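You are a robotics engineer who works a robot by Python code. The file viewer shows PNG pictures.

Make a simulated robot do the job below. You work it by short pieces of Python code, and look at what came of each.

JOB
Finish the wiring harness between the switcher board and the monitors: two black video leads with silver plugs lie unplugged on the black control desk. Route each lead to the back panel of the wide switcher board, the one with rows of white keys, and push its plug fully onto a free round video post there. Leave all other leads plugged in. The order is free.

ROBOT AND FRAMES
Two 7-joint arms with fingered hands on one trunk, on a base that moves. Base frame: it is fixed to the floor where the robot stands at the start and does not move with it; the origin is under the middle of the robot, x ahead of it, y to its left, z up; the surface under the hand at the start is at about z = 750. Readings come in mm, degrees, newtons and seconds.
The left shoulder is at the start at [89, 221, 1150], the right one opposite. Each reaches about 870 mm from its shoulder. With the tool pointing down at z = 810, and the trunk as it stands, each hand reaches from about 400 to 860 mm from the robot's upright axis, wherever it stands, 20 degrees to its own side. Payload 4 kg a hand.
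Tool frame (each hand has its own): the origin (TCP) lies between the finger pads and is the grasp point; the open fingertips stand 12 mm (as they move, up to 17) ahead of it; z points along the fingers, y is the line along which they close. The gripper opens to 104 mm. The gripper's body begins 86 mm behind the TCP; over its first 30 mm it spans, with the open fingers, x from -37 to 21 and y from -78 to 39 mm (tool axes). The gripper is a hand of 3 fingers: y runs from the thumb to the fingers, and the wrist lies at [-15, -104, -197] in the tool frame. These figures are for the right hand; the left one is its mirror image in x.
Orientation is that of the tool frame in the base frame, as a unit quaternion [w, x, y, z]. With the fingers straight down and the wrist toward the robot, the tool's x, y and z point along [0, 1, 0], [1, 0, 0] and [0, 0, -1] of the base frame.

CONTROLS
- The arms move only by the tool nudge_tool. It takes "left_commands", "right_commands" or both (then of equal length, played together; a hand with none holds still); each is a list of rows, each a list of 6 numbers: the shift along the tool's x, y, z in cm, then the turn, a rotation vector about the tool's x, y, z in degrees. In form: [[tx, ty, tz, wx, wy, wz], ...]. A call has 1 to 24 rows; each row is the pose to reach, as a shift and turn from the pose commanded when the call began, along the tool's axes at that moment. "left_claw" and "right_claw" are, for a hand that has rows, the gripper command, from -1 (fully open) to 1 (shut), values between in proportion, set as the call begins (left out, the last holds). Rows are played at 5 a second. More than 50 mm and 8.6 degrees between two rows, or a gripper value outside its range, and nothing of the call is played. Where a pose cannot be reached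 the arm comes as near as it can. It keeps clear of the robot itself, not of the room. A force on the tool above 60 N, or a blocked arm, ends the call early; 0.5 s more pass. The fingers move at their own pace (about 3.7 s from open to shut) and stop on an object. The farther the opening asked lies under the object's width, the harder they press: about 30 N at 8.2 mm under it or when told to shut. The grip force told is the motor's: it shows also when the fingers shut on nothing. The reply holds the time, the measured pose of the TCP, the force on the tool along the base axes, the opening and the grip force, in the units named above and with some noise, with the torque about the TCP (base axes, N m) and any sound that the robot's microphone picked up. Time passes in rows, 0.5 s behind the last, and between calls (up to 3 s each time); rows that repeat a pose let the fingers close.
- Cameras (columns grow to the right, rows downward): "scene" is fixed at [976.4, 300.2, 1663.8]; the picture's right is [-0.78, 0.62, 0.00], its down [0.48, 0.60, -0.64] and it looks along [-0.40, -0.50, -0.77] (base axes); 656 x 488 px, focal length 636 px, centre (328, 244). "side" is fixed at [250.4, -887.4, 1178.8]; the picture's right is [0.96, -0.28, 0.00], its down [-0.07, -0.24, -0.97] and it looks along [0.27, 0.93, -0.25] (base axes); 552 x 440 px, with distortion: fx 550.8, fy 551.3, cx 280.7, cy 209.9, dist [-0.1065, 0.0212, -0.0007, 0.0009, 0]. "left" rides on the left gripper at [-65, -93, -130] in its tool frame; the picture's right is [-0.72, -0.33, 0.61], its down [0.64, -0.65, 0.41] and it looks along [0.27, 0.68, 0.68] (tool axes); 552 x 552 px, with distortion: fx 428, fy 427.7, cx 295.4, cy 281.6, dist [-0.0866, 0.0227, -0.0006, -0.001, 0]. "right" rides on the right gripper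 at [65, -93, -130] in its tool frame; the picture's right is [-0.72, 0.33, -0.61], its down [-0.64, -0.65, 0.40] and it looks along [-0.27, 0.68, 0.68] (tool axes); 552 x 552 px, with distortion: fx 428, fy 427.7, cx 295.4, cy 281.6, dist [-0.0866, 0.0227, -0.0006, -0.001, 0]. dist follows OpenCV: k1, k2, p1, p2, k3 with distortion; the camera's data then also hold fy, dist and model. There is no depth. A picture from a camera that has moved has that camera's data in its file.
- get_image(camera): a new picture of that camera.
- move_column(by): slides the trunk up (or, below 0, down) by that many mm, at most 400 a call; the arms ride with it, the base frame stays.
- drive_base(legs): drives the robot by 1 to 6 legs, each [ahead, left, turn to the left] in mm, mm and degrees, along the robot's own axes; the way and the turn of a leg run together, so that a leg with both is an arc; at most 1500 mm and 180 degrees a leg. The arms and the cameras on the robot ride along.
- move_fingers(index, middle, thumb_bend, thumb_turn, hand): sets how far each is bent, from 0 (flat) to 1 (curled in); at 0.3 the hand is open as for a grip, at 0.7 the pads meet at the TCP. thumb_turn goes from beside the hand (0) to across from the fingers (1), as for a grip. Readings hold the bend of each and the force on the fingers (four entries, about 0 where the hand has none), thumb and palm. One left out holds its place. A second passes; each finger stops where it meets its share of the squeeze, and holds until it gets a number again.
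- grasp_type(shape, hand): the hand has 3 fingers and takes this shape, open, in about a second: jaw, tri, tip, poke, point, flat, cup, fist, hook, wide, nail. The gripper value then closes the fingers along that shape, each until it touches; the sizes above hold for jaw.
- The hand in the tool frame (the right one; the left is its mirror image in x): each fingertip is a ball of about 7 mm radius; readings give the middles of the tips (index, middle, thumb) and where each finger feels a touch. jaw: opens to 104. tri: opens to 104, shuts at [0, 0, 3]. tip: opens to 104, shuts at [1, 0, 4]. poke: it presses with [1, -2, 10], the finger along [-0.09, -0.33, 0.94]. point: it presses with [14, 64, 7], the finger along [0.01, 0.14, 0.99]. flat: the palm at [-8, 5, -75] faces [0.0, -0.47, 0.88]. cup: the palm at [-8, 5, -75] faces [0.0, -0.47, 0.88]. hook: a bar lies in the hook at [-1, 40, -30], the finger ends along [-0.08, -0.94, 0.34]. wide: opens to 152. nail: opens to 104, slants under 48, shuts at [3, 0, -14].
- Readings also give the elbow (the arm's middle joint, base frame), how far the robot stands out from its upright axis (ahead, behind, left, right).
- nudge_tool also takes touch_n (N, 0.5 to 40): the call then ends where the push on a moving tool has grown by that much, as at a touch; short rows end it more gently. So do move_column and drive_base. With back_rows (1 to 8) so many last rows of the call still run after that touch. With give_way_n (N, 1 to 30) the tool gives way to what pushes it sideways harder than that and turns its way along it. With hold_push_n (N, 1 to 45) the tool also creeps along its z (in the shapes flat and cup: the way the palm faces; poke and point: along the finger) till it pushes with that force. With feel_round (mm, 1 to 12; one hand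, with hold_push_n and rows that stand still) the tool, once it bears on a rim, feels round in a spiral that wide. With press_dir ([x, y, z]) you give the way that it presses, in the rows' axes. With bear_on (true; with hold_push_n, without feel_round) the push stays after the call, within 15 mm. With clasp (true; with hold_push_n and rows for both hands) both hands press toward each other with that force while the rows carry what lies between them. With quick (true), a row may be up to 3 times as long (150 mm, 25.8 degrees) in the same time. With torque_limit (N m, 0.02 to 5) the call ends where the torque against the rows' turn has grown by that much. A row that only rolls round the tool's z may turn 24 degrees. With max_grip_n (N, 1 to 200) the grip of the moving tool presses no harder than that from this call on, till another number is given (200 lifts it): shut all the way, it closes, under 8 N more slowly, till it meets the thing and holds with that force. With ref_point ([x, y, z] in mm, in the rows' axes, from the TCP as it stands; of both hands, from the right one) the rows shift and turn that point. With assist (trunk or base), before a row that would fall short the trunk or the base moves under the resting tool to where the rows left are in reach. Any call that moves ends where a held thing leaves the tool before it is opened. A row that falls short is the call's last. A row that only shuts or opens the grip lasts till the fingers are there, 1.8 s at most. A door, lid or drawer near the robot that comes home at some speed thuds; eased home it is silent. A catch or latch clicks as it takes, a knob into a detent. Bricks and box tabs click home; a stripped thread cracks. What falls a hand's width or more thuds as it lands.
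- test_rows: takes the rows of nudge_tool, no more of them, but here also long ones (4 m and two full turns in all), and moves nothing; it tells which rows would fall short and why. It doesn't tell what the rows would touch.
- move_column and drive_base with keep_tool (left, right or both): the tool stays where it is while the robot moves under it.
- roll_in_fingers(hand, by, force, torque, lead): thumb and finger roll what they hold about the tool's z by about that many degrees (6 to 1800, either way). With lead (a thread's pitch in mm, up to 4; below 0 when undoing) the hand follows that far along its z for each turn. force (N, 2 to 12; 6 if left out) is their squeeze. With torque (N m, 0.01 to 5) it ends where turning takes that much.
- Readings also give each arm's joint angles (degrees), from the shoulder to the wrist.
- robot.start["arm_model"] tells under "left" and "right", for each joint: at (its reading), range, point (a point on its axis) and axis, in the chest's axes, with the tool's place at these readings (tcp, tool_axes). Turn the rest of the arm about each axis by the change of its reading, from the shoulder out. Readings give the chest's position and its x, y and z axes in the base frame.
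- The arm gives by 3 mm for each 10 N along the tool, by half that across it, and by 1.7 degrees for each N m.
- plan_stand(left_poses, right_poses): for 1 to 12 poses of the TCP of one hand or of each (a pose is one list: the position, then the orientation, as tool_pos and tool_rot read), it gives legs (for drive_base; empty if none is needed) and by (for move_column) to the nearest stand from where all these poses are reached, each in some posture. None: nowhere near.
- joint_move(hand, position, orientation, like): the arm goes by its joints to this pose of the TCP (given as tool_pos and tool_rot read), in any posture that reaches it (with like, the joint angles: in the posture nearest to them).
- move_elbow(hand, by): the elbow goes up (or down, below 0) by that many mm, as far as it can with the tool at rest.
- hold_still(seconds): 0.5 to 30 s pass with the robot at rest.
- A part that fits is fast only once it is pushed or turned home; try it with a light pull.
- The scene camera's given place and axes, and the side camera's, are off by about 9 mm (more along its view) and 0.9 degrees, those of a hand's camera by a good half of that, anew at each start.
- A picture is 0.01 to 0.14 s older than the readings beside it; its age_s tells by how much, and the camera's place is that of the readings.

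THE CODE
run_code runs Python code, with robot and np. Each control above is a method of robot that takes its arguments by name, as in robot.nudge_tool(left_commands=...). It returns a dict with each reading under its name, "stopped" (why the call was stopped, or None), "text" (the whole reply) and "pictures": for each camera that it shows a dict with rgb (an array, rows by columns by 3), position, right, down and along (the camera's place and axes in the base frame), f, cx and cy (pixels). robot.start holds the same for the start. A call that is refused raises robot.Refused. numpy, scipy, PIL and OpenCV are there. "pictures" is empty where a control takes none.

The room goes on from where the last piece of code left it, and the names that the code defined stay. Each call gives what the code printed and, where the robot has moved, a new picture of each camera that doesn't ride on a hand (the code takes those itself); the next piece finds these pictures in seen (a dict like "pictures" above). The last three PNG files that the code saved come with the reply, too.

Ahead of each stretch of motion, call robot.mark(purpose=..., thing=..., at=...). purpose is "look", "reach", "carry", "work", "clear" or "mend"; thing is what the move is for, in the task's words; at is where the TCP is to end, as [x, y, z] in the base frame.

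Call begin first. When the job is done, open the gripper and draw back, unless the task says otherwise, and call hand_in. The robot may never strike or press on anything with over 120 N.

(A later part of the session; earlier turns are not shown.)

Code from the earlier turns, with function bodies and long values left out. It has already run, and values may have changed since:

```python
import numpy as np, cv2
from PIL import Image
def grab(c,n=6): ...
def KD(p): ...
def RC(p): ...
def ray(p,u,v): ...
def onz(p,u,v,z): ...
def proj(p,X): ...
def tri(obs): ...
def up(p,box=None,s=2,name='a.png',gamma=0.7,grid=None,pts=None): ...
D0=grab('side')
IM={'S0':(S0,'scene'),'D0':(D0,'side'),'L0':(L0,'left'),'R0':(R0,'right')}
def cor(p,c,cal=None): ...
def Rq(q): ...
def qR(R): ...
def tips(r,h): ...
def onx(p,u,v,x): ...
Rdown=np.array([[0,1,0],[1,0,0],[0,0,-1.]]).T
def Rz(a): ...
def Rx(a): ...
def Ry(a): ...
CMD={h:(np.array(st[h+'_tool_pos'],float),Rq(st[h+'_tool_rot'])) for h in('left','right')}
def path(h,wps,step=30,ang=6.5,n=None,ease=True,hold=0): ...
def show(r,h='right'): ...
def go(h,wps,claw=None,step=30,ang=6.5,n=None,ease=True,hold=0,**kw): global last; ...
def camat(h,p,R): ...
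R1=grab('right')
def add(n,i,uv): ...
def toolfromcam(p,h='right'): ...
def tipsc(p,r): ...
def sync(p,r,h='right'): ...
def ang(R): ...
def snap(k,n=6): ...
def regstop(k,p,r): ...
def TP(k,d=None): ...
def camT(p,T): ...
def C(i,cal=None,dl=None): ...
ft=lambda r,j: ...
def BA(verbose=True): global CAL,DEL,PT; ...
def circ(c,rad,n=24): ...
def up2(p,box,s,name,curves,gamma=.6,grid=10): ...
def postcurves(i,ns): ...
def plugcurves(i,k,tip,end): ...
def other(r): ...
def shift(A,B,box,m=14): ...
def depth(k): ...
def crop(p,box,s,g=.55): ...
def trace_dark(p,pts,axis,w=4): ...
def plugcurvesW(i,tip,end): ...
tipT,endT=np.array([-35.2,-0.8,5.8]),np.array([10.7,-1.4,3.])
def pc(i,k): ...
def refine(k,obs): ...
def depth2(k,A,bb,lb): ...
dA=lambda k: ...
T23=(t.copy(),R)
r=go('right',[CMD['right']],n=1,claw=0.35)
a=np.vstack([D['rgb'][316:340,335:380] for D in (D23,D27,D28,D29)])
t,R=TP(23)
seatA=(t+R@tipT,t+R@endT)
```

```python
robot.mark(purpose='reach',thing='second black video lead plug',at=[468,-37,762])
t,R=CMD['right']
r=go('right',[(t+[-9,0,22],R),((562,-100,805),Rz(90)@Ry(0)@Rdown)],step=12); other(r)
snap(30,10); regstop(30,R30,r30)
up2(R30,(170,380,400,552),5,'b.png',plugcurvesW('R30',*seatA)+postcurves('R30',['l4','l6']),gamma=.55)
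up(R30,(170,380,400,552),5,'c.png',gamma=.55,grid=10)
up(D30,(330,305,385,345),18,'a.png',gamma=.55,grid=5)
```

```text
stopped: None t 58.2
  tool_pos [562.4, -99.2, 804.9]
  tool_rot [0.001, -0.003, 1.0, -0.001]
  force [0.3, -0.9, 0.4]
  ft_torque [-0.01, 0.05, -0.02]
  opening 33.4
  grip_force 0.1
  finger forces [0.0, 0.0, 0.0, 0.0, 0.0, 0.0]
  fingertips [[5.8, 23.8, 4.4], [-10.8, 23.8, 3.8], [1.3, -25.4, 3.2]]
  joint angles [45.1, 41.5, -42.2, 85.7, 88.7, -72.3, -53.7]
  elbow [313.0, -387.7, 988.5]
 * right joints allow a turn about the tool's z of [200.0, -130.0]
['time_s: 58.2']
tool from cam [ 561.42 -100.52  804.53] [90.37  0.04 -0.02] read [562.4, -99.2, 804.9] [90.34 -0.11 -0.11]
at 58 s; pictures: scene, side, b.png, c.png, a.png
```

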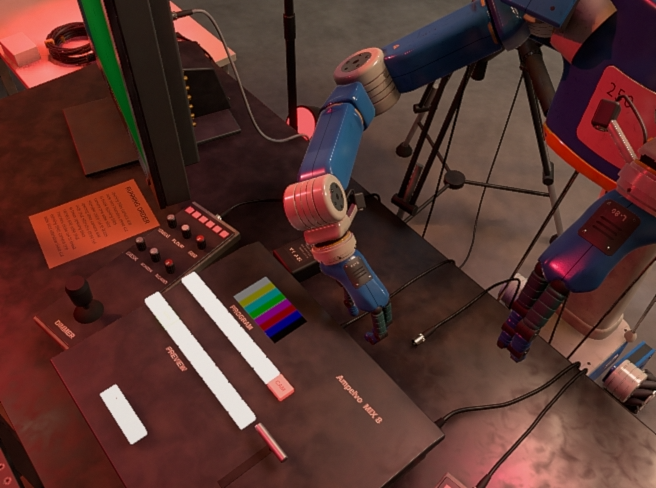

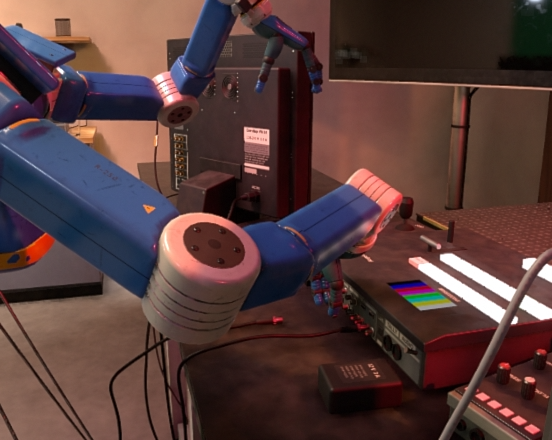

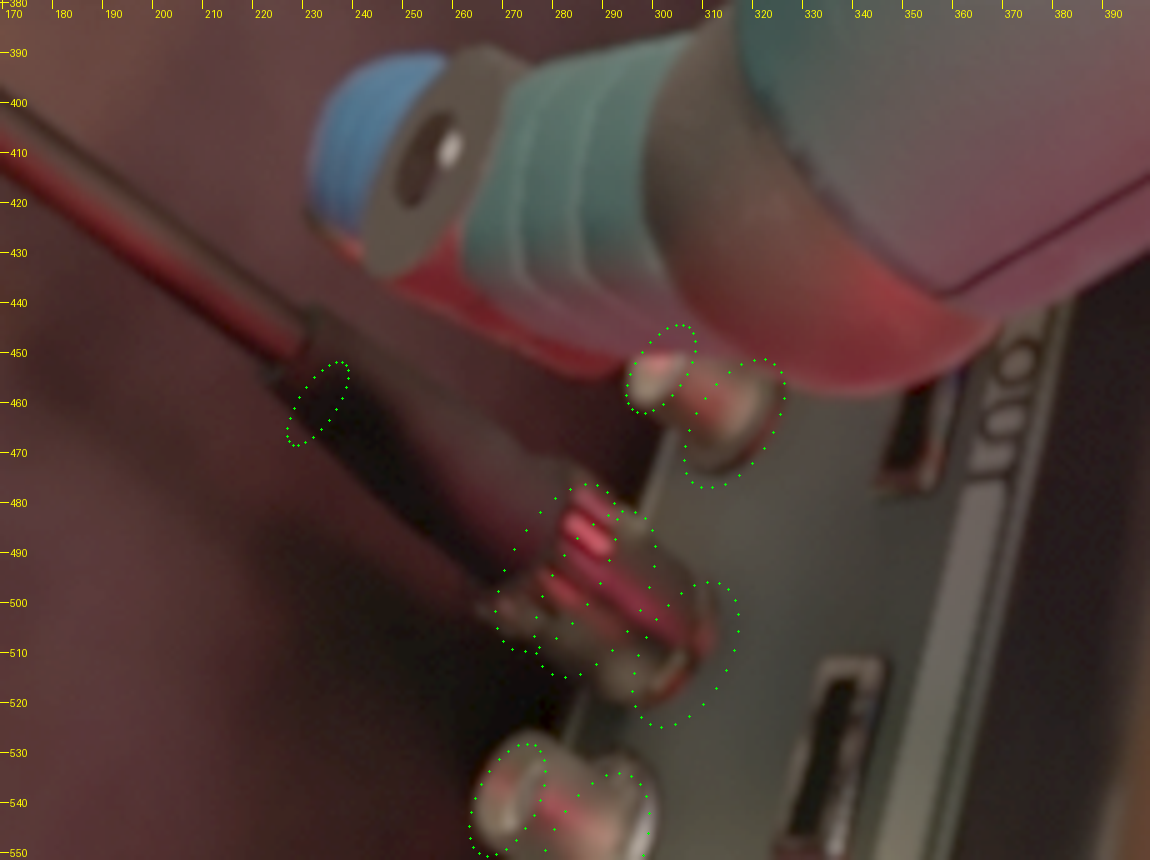

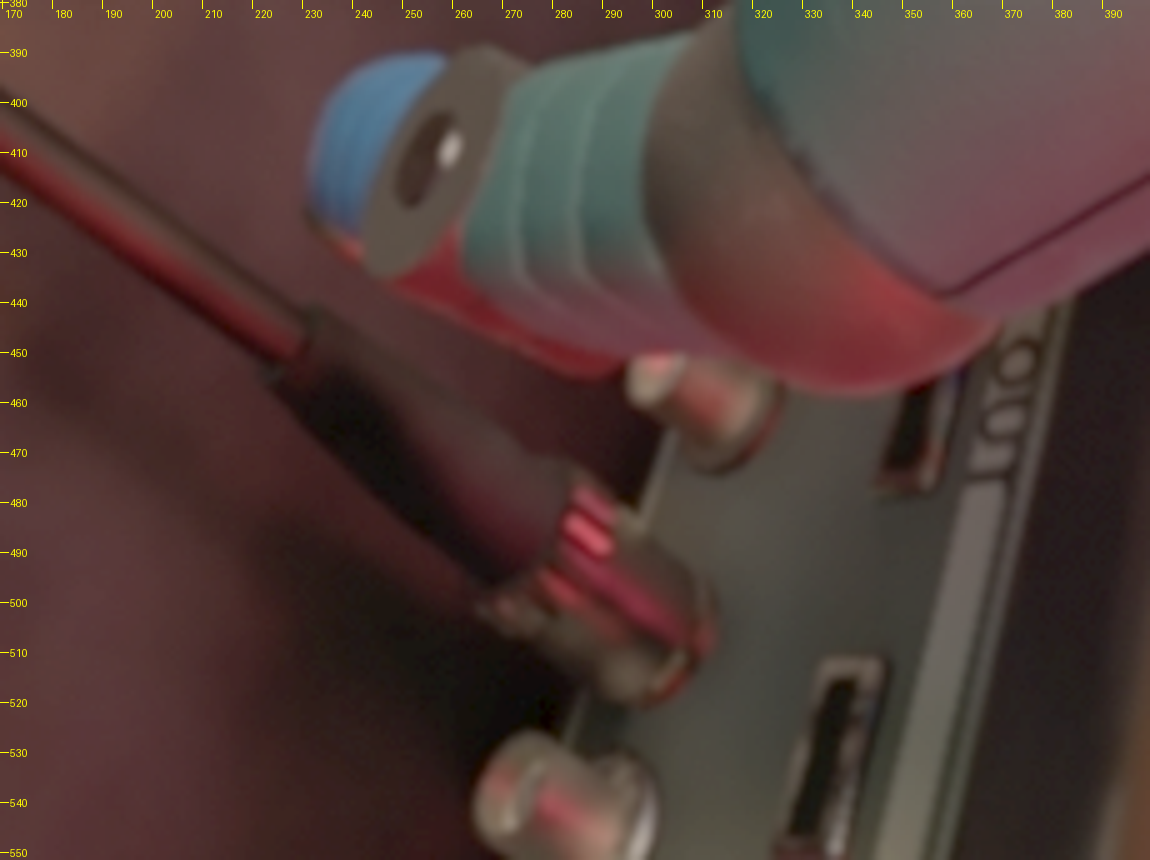

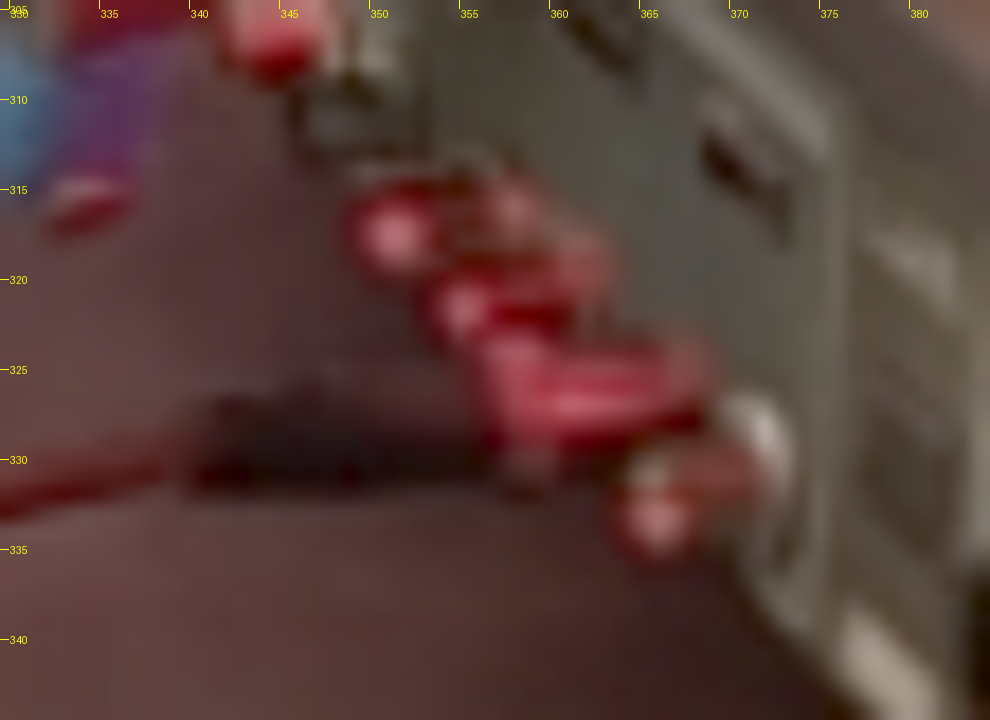

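```python
refine(30,{'O':(373.5,451),'Uu':(370.3,463),'T':(366.7,475),'l6':(271.7,536.5)})
E30,e=tri([(C('R30'),227.3,448.7),(C('D30'),339.8,329.6)]);print('boot end',E30,e)
print('collar',tri([(C('R30'),280.5,489),(C('D30'),358.2,327.2)]))
ims=[]
for k in (2,5,22,30):
    X=np.array([590,205,780.]); u,v=proj(C('R%d'%k),X)[0]; print(k,u,v)
Xc,e=tri([(C('L0'),475.5,443.8),(C('R2'),449,163),(C('D0'),300.3,260.7)]);print('left collar',Xc,e)
Xe,e=tri([(C('L0'),497,470.5),(C('D0'),286.3,262.7)]);print('left end',Xe,e)
for k in (1,2,5,11,22,30):
    u,v=proj(C('R%d'%k),Xc)[0].round().astype(int); print(k,(u-35,v-35))
    ims.append(crop(IM['R%d'%k][0],(u-35,v-35,u+25,v+25),8))
Image.fromarray(np.vstack([np.hstack(ims[:3]),np.hstack(ims[3:])])).save('a.png')
up(R30,(255,460,325,530),14,'b.png',gamma=.5,grid=5)
```

```text
del [ 0.18 -1.02  0.78 -0.01  0.01 -0.03] res [-0.17  0.66  0.54  0.15  0.82 -0.87 -1.11  0.24]
boot end [ 573.45 -130.18  770.66] [0.1, 0.1]
collar (array([ 605.77, -131.54,  771.08]), [0.3, 0.3])
2 439.86019669836924 138.61900016662727
5 400.43097797788346 151.3443579535168
22 426.95900423729915 120.21103722402316
30 394.6080466869071 143.3235153130095
left collar [613.46 193.13 773.68] [0.7, 1.0, 0.3]
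left end [579.38 189.86 773.69] [0.8, 0.8]
1 (np.int64(155), np.int64(-43))
2 (np.int64(413), np.int64(127))
5 (np.int64(374), np.int64(144))
Traceback (most recent call last):
  File "code50", line 11, in <module>
    u,v=proj(C('R%d'%k),Xc)[0].round().astype(int); print(k,(u-35,v-35))
             ~^^^^^^^^^
  File "code14", line 16, in C
    k=int(i[1:]); p=camT(p,TP(k,None if dl is None else dl[k]))
                           ~~^^^^^^^^^^^^^^^^^^^^^^^^^^^^^^^^^
  File "code14", line 10, in TP
    d=DEL[k] if d is None else d; t,R=STOP[k]; return t+d[:3],Rot.from_rotvec(np.radians(d[3:])).as_matrix()@R
      ~~~^^^
KeyError: 11
at 58 s; pictures: none, as the robot has not moved
```

```python
ims=[]
for k in (2,5,22,30):
    u,v=proj(C('R%d'%k),Xc)[0].round().astype(int); box=(int(u-35),int(v-35),int(u+25),int(v+25))
    up(IM['R%d'%k][0],box,10,'t.png',gamma=.55,grid=5); ims.append(np.array(Image.open('t.png')))
Image.fromarray(np.vstack([np.hstack(ims[:2]),np.hstack(ims[2:])])).save('a.png')
up(R30,(255,460,325,530),14,'b.png',gamma=.5,grid=5)
import os; os.remove('t.png')
```

```text
at 58 s; pictures: a.png, b.png
```

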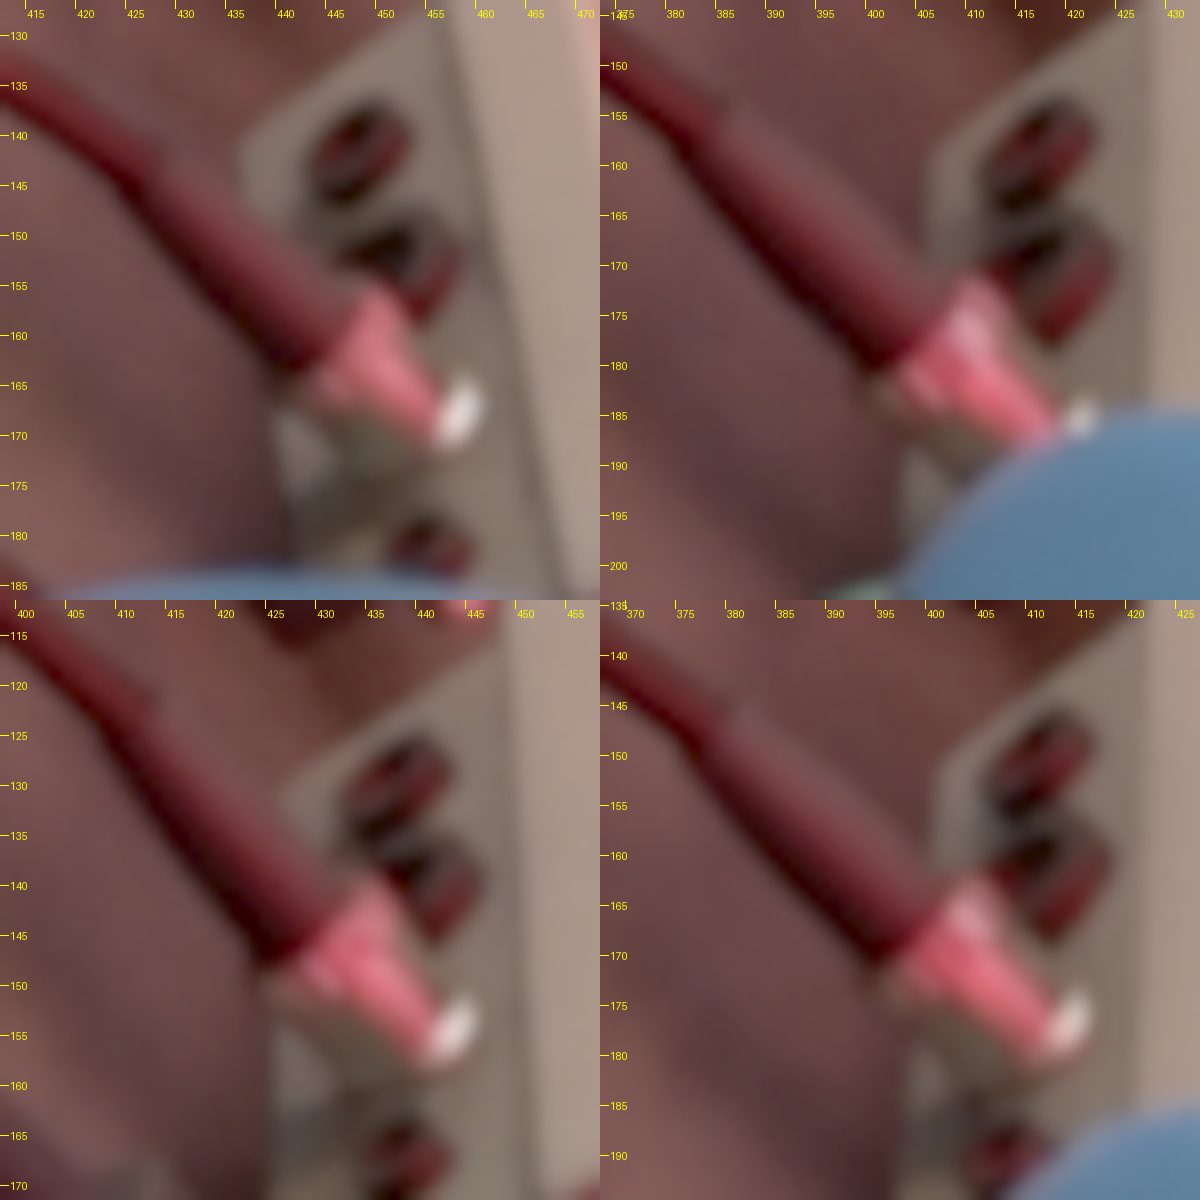

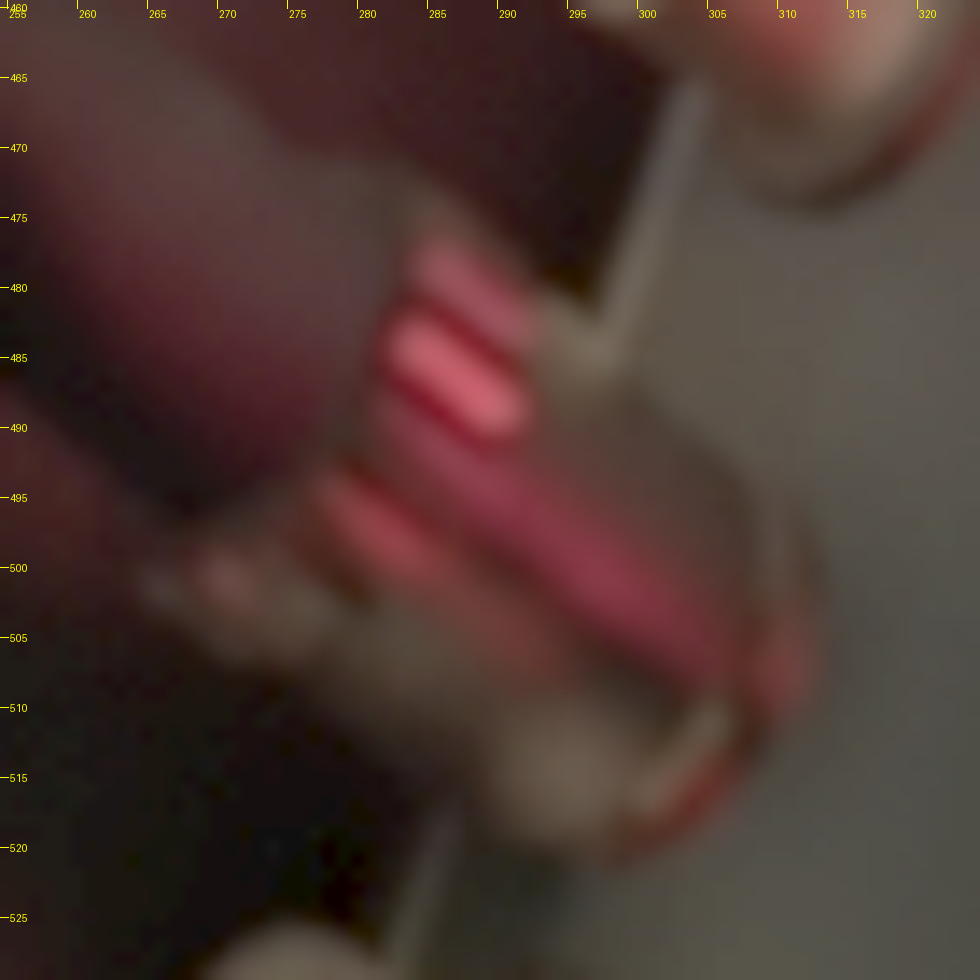

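```python
Image.fromarray(np.hstack([crop(R1,(235,70,335,260),5,.7),crop(R2,(400,350,500,540),5,.7)])).save('a.png')
```

```text
at 58 s; pictures: a.png
```

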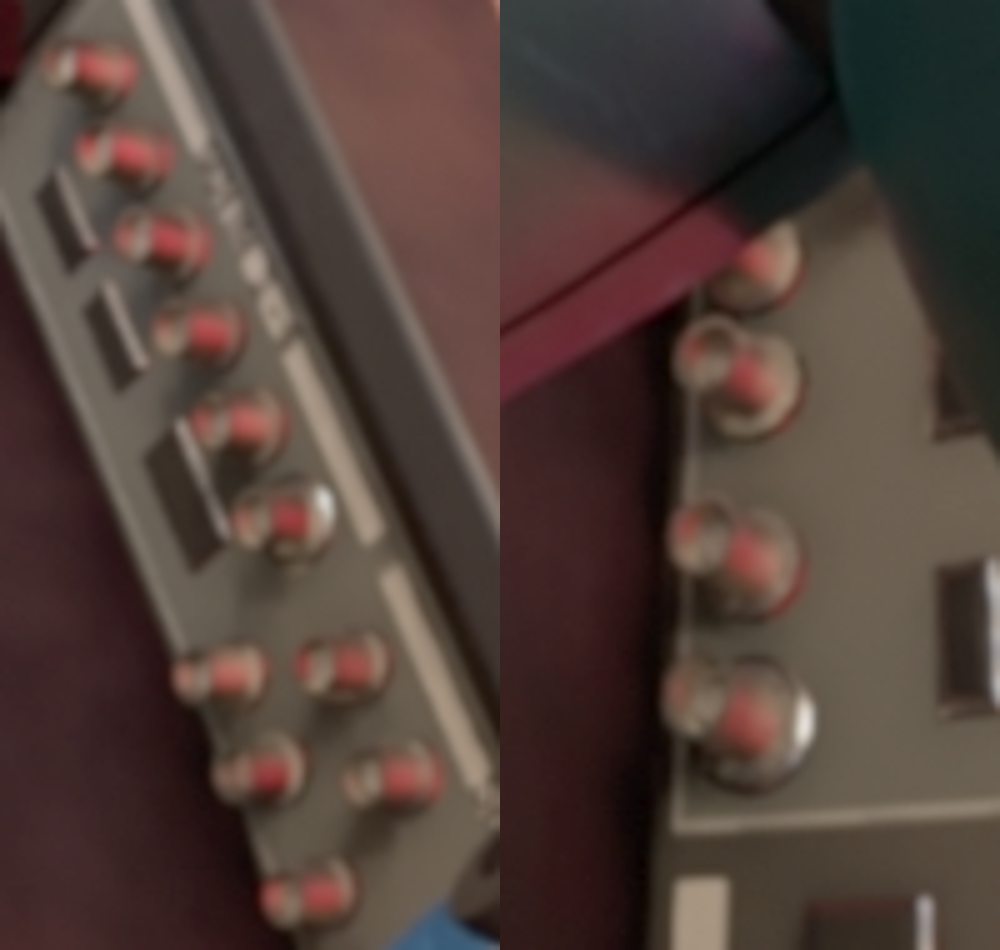

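```python
robot.mark(purpose='mend',thing='first plug: loose on this post, grip it again',at=[585,-129,774])
CMD['right']=TP(30)
Ta=np.array([619.4,-132,770.2]);Ea=E30
Rg=Ry(-3.5)@Rz(88)@Rdown
G=Ea+(Ta-Ea)*11.3/46; g=G-Rg@[0,-1.5,3.6]
r=go('right',[(g+[-6,0,22],Rg),(g,Rg)],step=11); other(r)
snap(31); regstop(31,R31,r31)
t,R=TP(31); print(R.T@(Ea-t),R.T@(Ta-t))
up2(R31,(200,290,400,552),4.3,'a.png',plugcurvesW('R31',Ta,Ea)+[proj(C('R31'),[PT[n] for n in('pBR','pTR','wl','bar4')])])
up2(D31,(330,305,385,345),18,'b.png',plugcurvesW('D31',Ta,Ea)+[proj(C('D31'),t+np.array(r['right_fingertips'])@R.T)])
```

```text
stopped: None t 59.9
  tool_pos [584.2, -128.2, 773.5]
  tool_rot [0.029, 0.02, 0.999, 0.001]
  force [-0.5, 0.5, 0.7]
  ft_torque [0.0, -0.02, 0.0]
  opening 33.4
  grip_force 0.0
  finger forces [0.1, 0.0, 0.0, 0.0, 0.1, 0.0]
  fingertips [[5.8, 23.8, 4.4], [-10.8, 23.8, 3.8], [1.3, -25.4, 3.2]]
  joint angles [42.4, 41.5, -41.2, 81.2, 87.2, -68.0, -59.7]
  elbow [302.8, -393.8, 980.2]
 * right joints allow a turn about the tool's z of [170.0, -120.0]
['time_s: 59.9']
tool from cam [ 583.52 -129.64  772.29] [87.74 -3.27  0.04] read [584.2, -128.2, 773.5] [87.71 -3.33  0.05]
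[10.46 -1.67  1.63] [-35.42  -1.67   4.73]
at 60 s; pictures: scene, side, a.png, b.png
```

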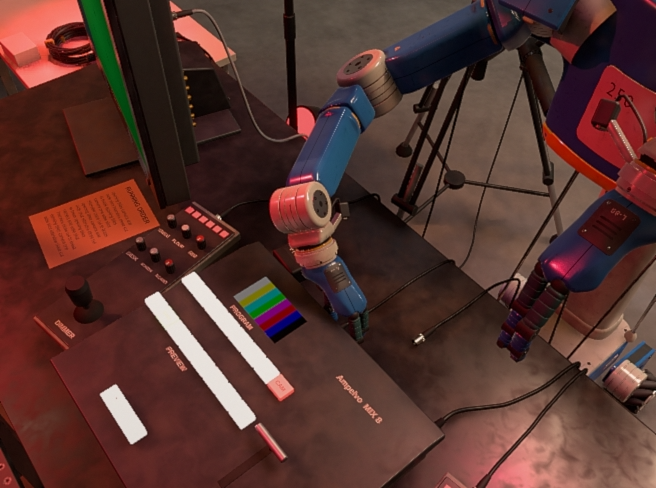

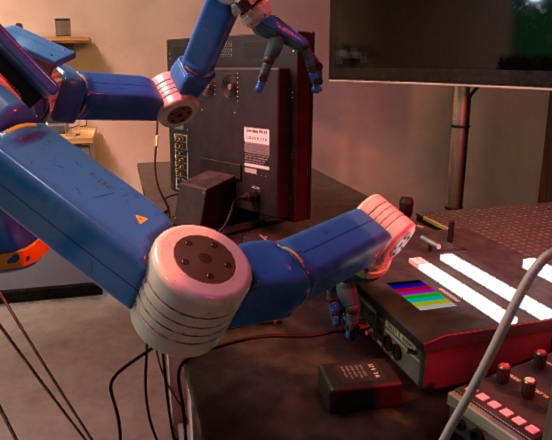

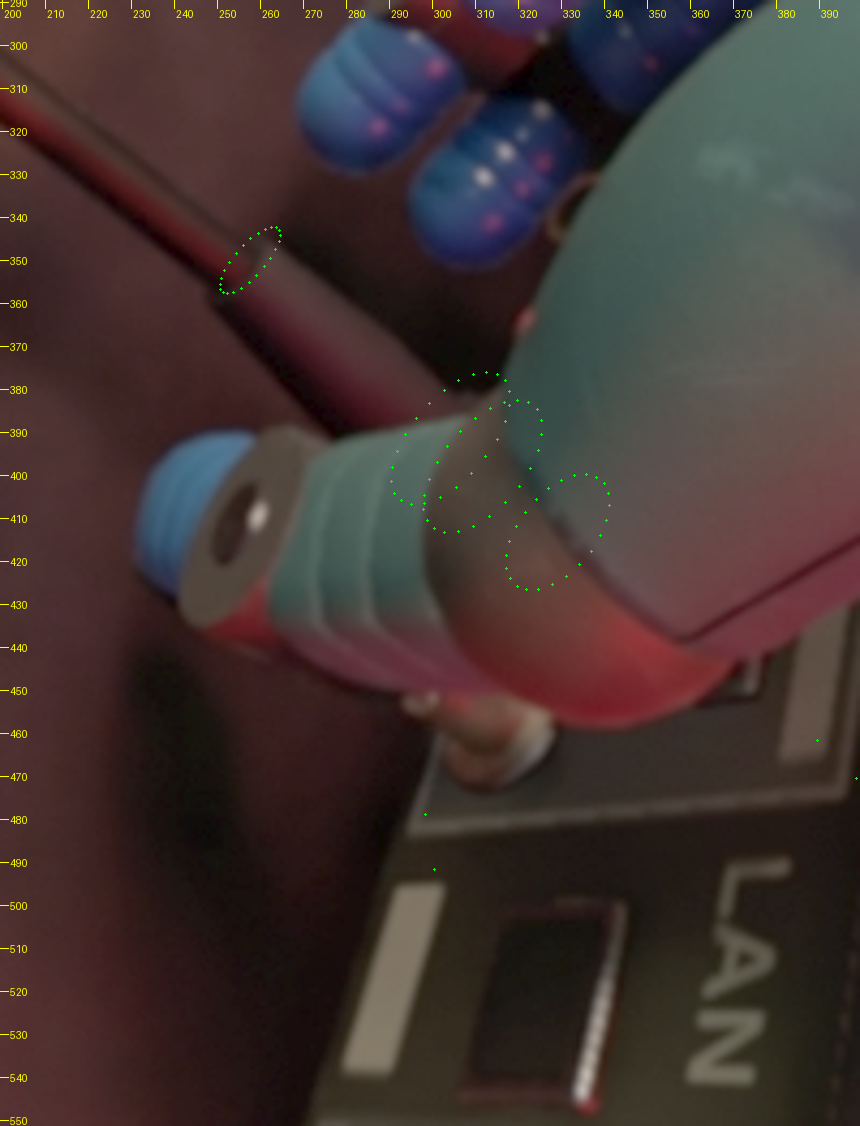

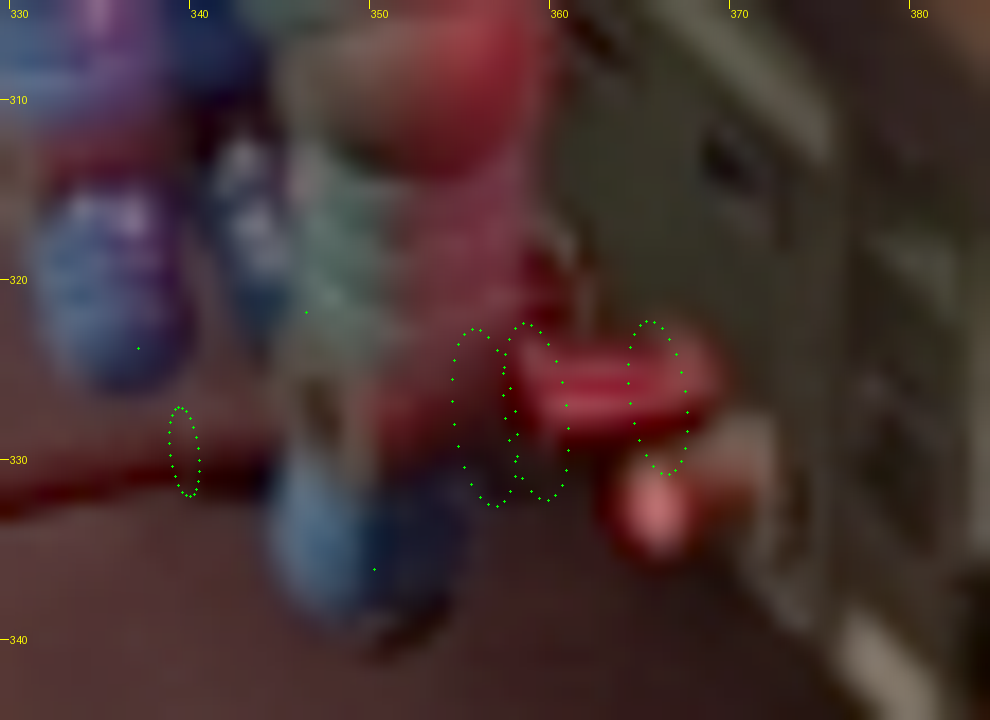

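```python
refine(31,{'pBR':(295.3,482.7),'pTR':(395.3,474),'wl':(297.3,495),'bar4':(385.5,465.7)})
t,R=TP(31); CMD['right']=(t,R); tipT=R.T@(Ta-t);endT=R.T@(Ea-t);print(tipT,endT)
r=go('right',[(t,R)],n=1,claw=1,hold=1); other(r)
if r['right_grip_force']>20 and min(r['right_finger forces'][:2])>4:
    Ri=Ry(-3.7)@Rz(89.8)@Rdown
    goal=np.array([598,PT['l6'][1],PT['l6'][2]])-Ri@tipT
    robot.mark(purpose='carry',thing='first black video lead plug',at=[float(v) for v in goal])
    r=go('right',[(t+[-16,0.4,0],R),(goal,Ri)],step=6); other(r)
    snap(32); regstop(32,R32,r32)
    up2(R32,(225,320,425,552),5,'a.png',pc('R32',32)+postcurves('R32',['l6'])+[proj(C('R32'),[PT[n] for n in('pBR','pTR','wl','bar4')])])
    up2(D32,(325,310,385,350),17,'b.png',pc('D32',32)+postcurves('D32',['l6']))
    up2(S32,(315,290,365,335),20,'c.png',pc('S32',32))
```

```text
del [0.22 1.44 1.14 0.01 0.   0.01] res [ 0.04 -0.61 -0.25  0.43 -0.07  0.01  0.59 -0.24]
[-35.2   -3.13   5.86] [10.69 -3.12  2.76]
stopped: None t 61.9
  tool_pos [584.7, -127.8, 774.0]
  tool_rot [0.029, 0.02, 0.999, 0.0]
  force [0.0, -1.1, 1.3]
  ft_torque [-0.01, -0.02, -0.01]
  opening 2.7
  grip_force 30.3
  finger forces [18.6, 10.1, 0.0, 0.0, 29.4, 0.0]
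  fingertips [[6.3, 5.9, 4.5], [-9.4, 6.9, 4.2], [-0.7, -12.0, 3.2]]
  joint angles [42.3, 41.6, -41.2, 81.2, 87.2, -68.0, -59.8]
  elbow [301.9, -394.0, 980.2]
 * left_mean force [0.03, -0.18, 0.28]
 * right_mean force [-0.01, -0.21, -0.05]
 * right_touch [[4.7, 1.8, 4.7], [-8.6, 2.3, 4.3], [0.4, -8.7, 2.4]]
 * right joints allow a turn about the tool's z of [170.0, -120.0]
['time_s: 61.9']
stopped: None t 64.1
  tool_pos [562.8, -148.7, 774.3]
  tool_rot [0.034, 0.002, 0.999, -0.003]
  force [-0.1, -0.2, -0.7]
  ft_torque [0.02, 0.03, -0.06]
  opening 2.4
  grip_force 29.9
  finger forces [18.7, 9.6, 0.0, 0.1, 27.7, 0.1]
  fingertips [[5.9, 5.2, 4.1], [-7.2, 6.6, 3.5], [-0.7, -12.0, 3.2]]
  joint angles [39.2, 45.2, -40.1, 86.1, 88.2, -68.8, -61.5]
  elbow [285.1, -412.9, 977.8]
 * right_touch [[6.0, 2.3, 3.6], [-8.4, 3.3, 4.3], [0.0, -7.9, 3.8]]
 * right joints allow a turn about the tool's z of [170.0, -130.0]
['time_s: 64.1']
tool from cam [ 563.27 -148.99  774.38] [89.83 -3.9  -0.23] read [562.8, -148.7, 774.3] [89.76 -3.9  -0.35]
at 64 s; pictures: scene, side, a.png, b.png, c.png
```

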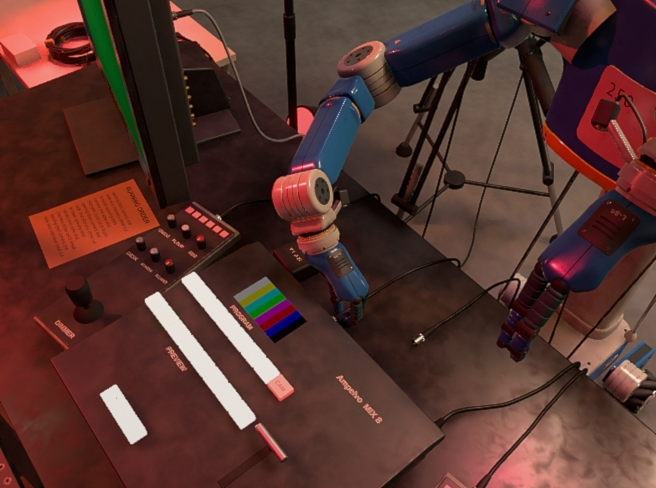

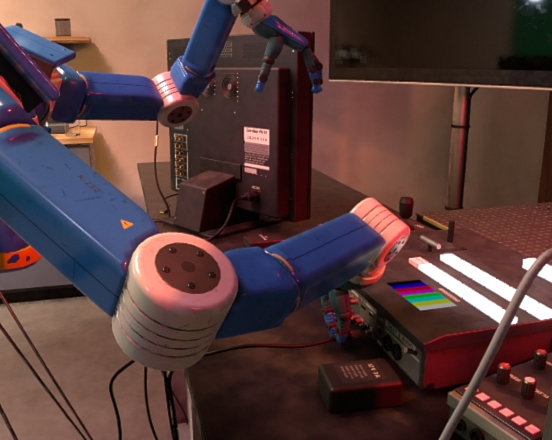

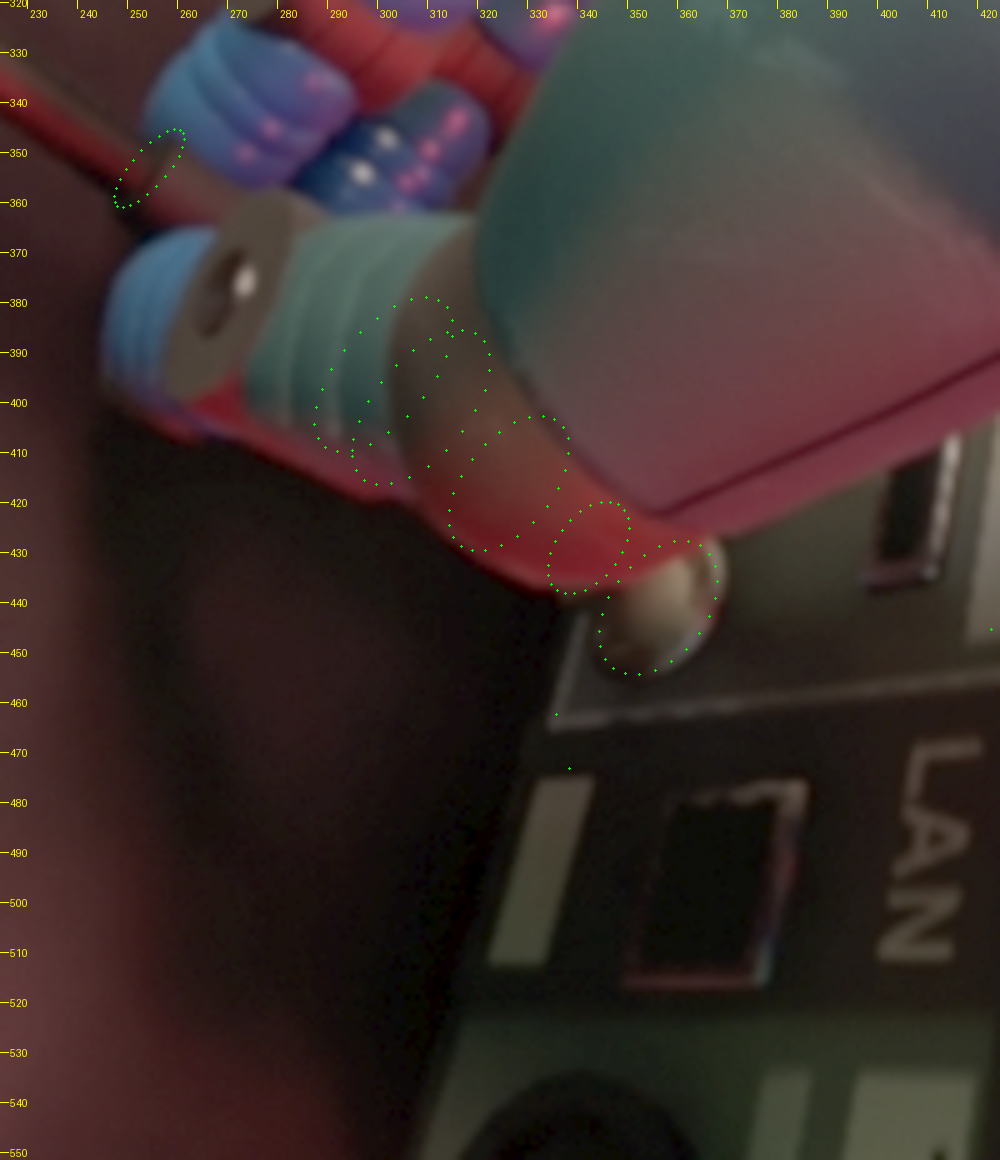

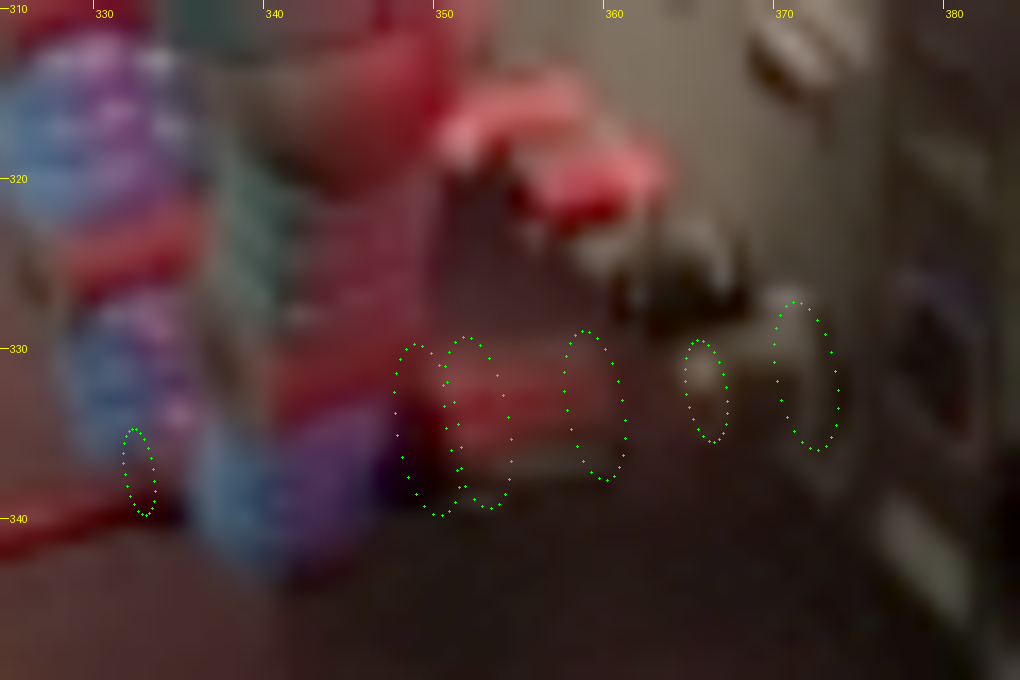

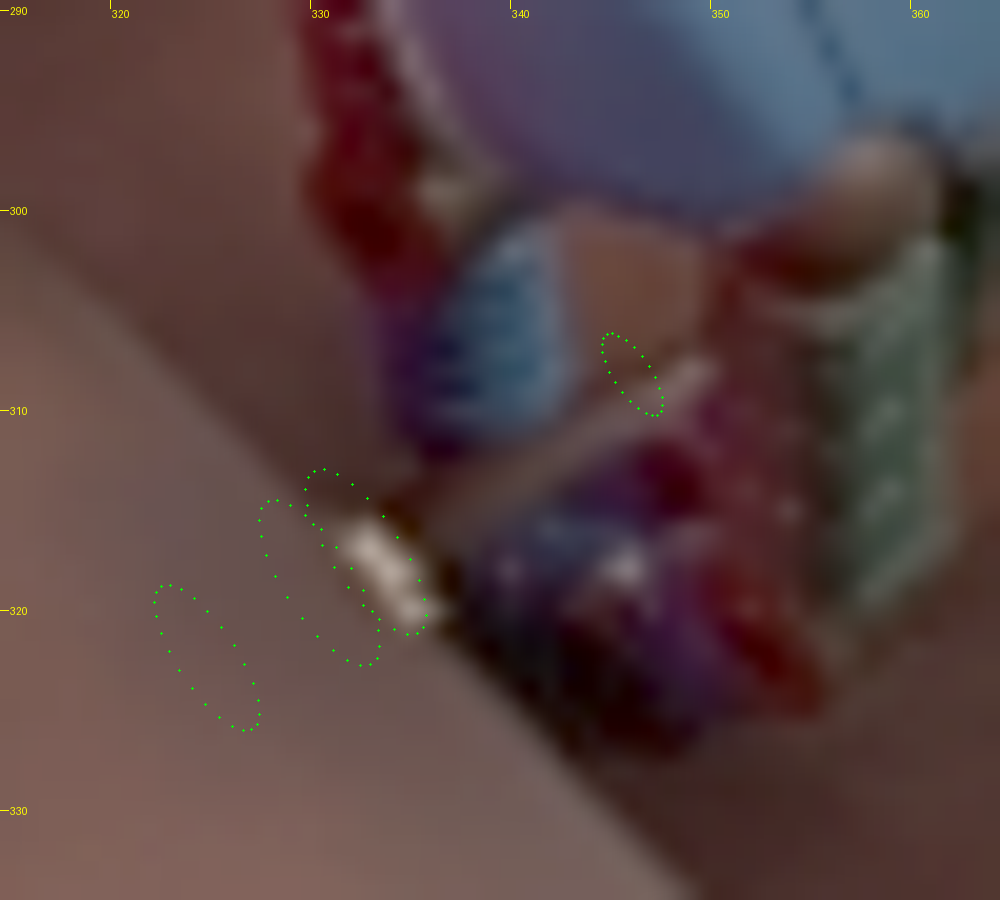

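```python
refine(32,{'pBR':(335,464.3),'wl':(337.7,474.8),'bar4':(422.8,447.7)})
t,R=TP(32); off=PT['l6']-(t+R@tipT); print(t,off)
robot.mark(purpose='work',thing='first plug onto a free video post',at=[587,-148,774])
CMD['right']=(t,R); lat=np.array([0,off[1],off[2]*.6]); L32=(t+lat,R)
if np.abs(lat).max()<2:
    r=go('right',[(t+lat+[6,0,0],R),(t+lat+[off[0]+19,0,0],R)],n=12,ease=False,touch_n=18); other(r)
    snap(33); regstop(33,R33,r33)
    up2(R33,(200,290,400,552),4.3,'a.png',pc('R33',33))
    up2(D33,(335,310,390,350),18,'b.png',postcurves('D33',['l6']),gamma=.55,grid=5)
```

```text
del [-0.07  0.82  0.1  -0.   -0.01  0.01] res [ 0.33 -0.22  0.17  0.26 -0.37 -0.21]
[ 562.96 -148.02  774.44] [12.03  0.05 -0.86]
stopped: stopped in row 11 (right hand): the force on the tool changed by as much as was asked; the commanded pose now lies on the row's line, as far along as the tool got t 66.7
  tool_pos [579.3, -146.6, 770.3]
  tool_rot [0.026, -0.002, 1.0, -0.002]
  force [-2.0, -0.6, 0.8]
  ft_torque [-0.03, -0.01, -0.05]
  opening 1.8
  grip_force 29.7
  finger forces [17.7, 8.2, 0.0, 0.0, 25.6, 0.0]
  fingertips [[5.9, 5.2, 4.1], [-7.7, 6.0, 3.6], [2.7, -12.1, 3.0]]
  joint angles [41.5, 42.8, -40.4, 80.4, 89.0, -70.3, -64.1]
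  elbow [296.3, -402.5, 983.0]
 * right_touch [[6.4, 2.3, 4.6], [-7.4, 2.9, 4.4], [2.8, -8.0, 4.2]]
 * right joints allow a turn about the tool's z of [180.0, -120.0]
 * stopped in row 11 (right hand) the force on the tool changed by as much as was asked; the commanded pose now lies on the row's line, as far along as the tool got
['time_s: 66.7', "stopped in row 11 (right hand): the force on the tool changed by as much as was asked; the commanded pose now lies on the row's line, as far along as the tool got"]
tool from cam [ 577.74 -147.69  771.41] [90.22 -2.9  -0.2 ] read [579.3, -146.6, 770.3] [90.22 -2.98 -0.22]
at 67 s; pictures: scene, side, a.png, b.png
```

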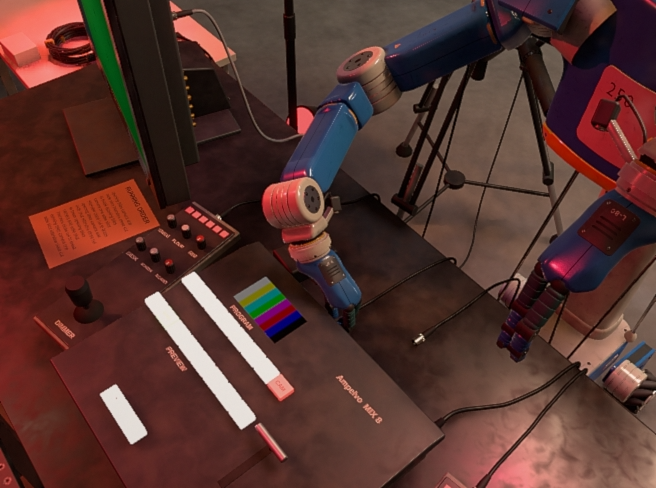

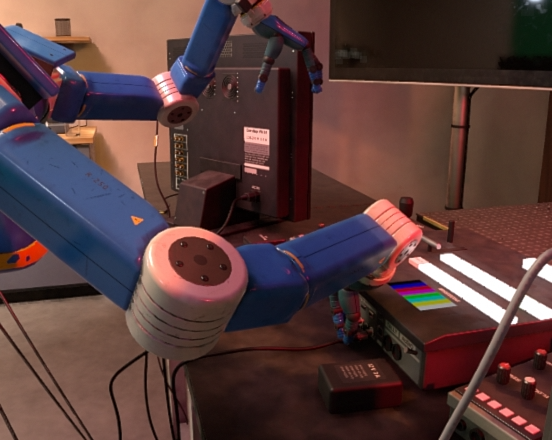

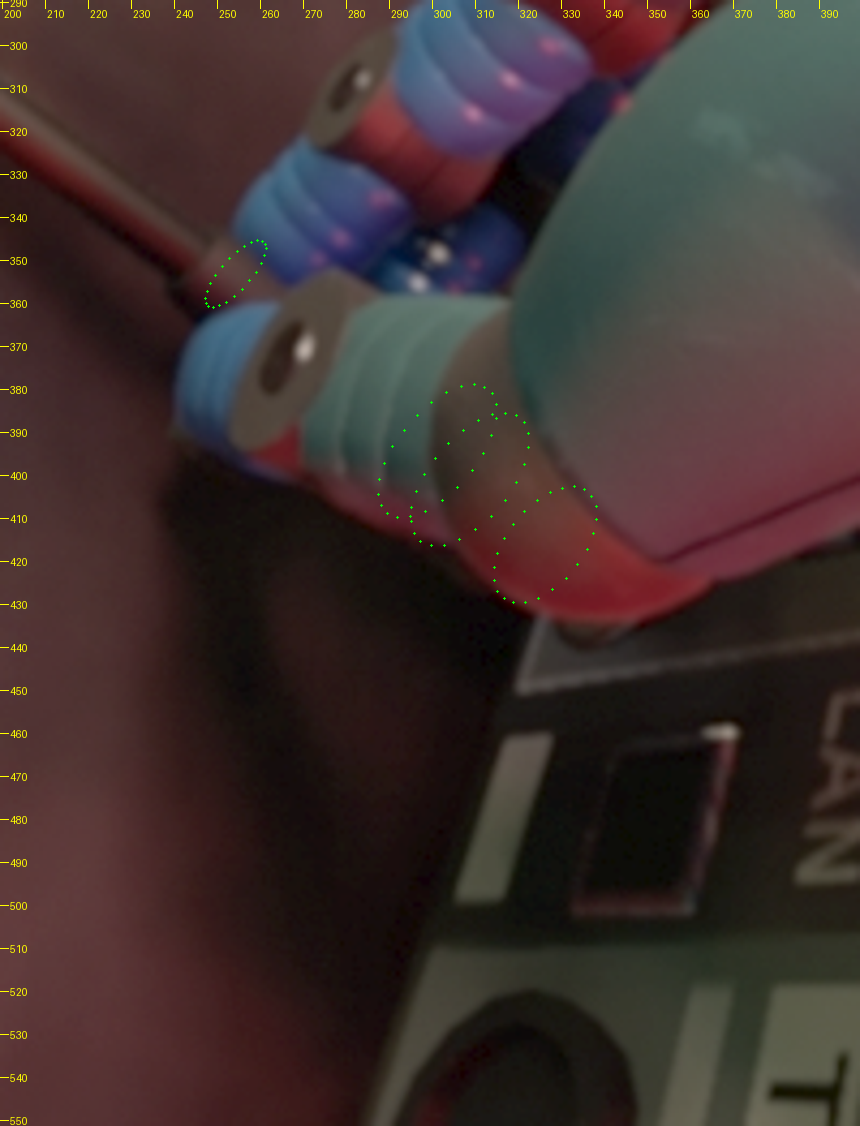

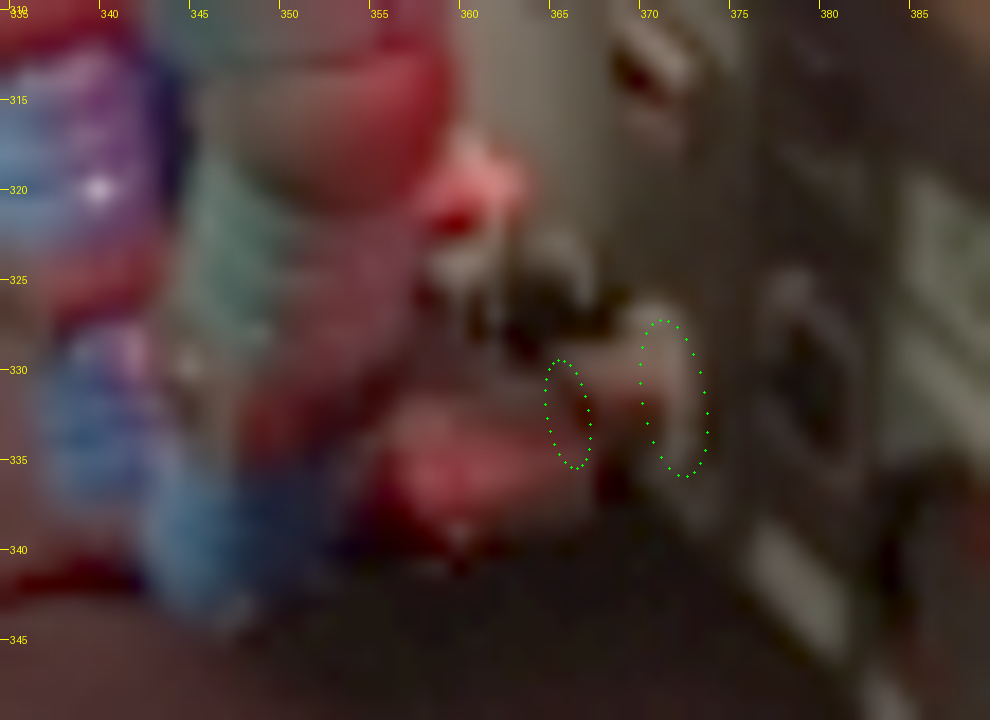

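```python
refine(33,{'pBR':(320.3,449.8),'wl':(322.3,460.3)})
t,R=TP(33); print(t,ang(R))
robot.mark(purpose='mend',thing='first plug: caught on the rim of the post, line it up again',at=[573,-147,775])
CMD['right']=(t,R)
r=go('right',[(t+[-4,0,0.5],R),(t+[-6,0,4],R)],n=4); other(r)
snap(34,10); regstop(34,R34,r34)
tipT=tipT+[3.5,0,0];endT=endT+[3.5,0,0]
up2(R34,(225,320,425,552),5,'a.png',pc('R34',34)+postcurves('R34',['l6'])+[proj(C('R34'),[PT[n] for n in('pBR','pTR','wl','bar4')])])
up2(D34,(325,310,385,350),17,'b.png',pc('D34',34)+postcurves('D34',['l6']),gamma=.45)
a=np.vstack([D['rgb'][322:346,330:380] for D in (D0,D32,D33,D34)])
up({'rgb':a},None,12,'c.png',gamma=.45)
```

```text
del [-0.43  0.41 -0.08  0.    0.    0.  ] res [-0.07 -0.33  0.    0.17]
[ 578.09 -146.73  770.77] [90.23 -2.94 -0.21]
stopped: stopped in row 4 (right hand): the held thing left the tool; the commanded pose is now the measured one t 68.0
  tool_pos [574.2, -147.7, 773.7]
  tool_rot [0.027, -0.001, 1.0, -0.003]
  force [0.1, 0.4, -0.6]
  ft_torque [0.04, 0.01, 0.0]
  opening 0.0
  grip_force 30.0
  finger forces [0.0, 0.1, 0.0, 0.0, 0.0, 0.1]
  fingertips [[5.3, 2.8, 3.6], [-11.0, -0.7, 1.6], [1.2, -3.2, 0.0]]
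  joint angles [41.0, 43.6, -40.2, 82.4, 88.8, -70.2, -62.9]
  elbow [295.4, -402.2, 978.2]
 * right joints allow a turn about the tool's z of [170.0, -120.0]
 * stopped in row 4 (right hand) the held thing left the tool; the commanded pose is now the measured one
['time_s: 68.0', 'stopped in row 4 (right hand): the held thing left the tool; the commanded pose is now the measured one']
tool from cam [ 573.23 -147.76  773.65] [90.19 -3.05 -0.17] read [574.2, -147.7, 773.7] [90.11 -3.09 -0.34]
at 68 s; pictures: scene, side, a.png, b.png, c.png
```

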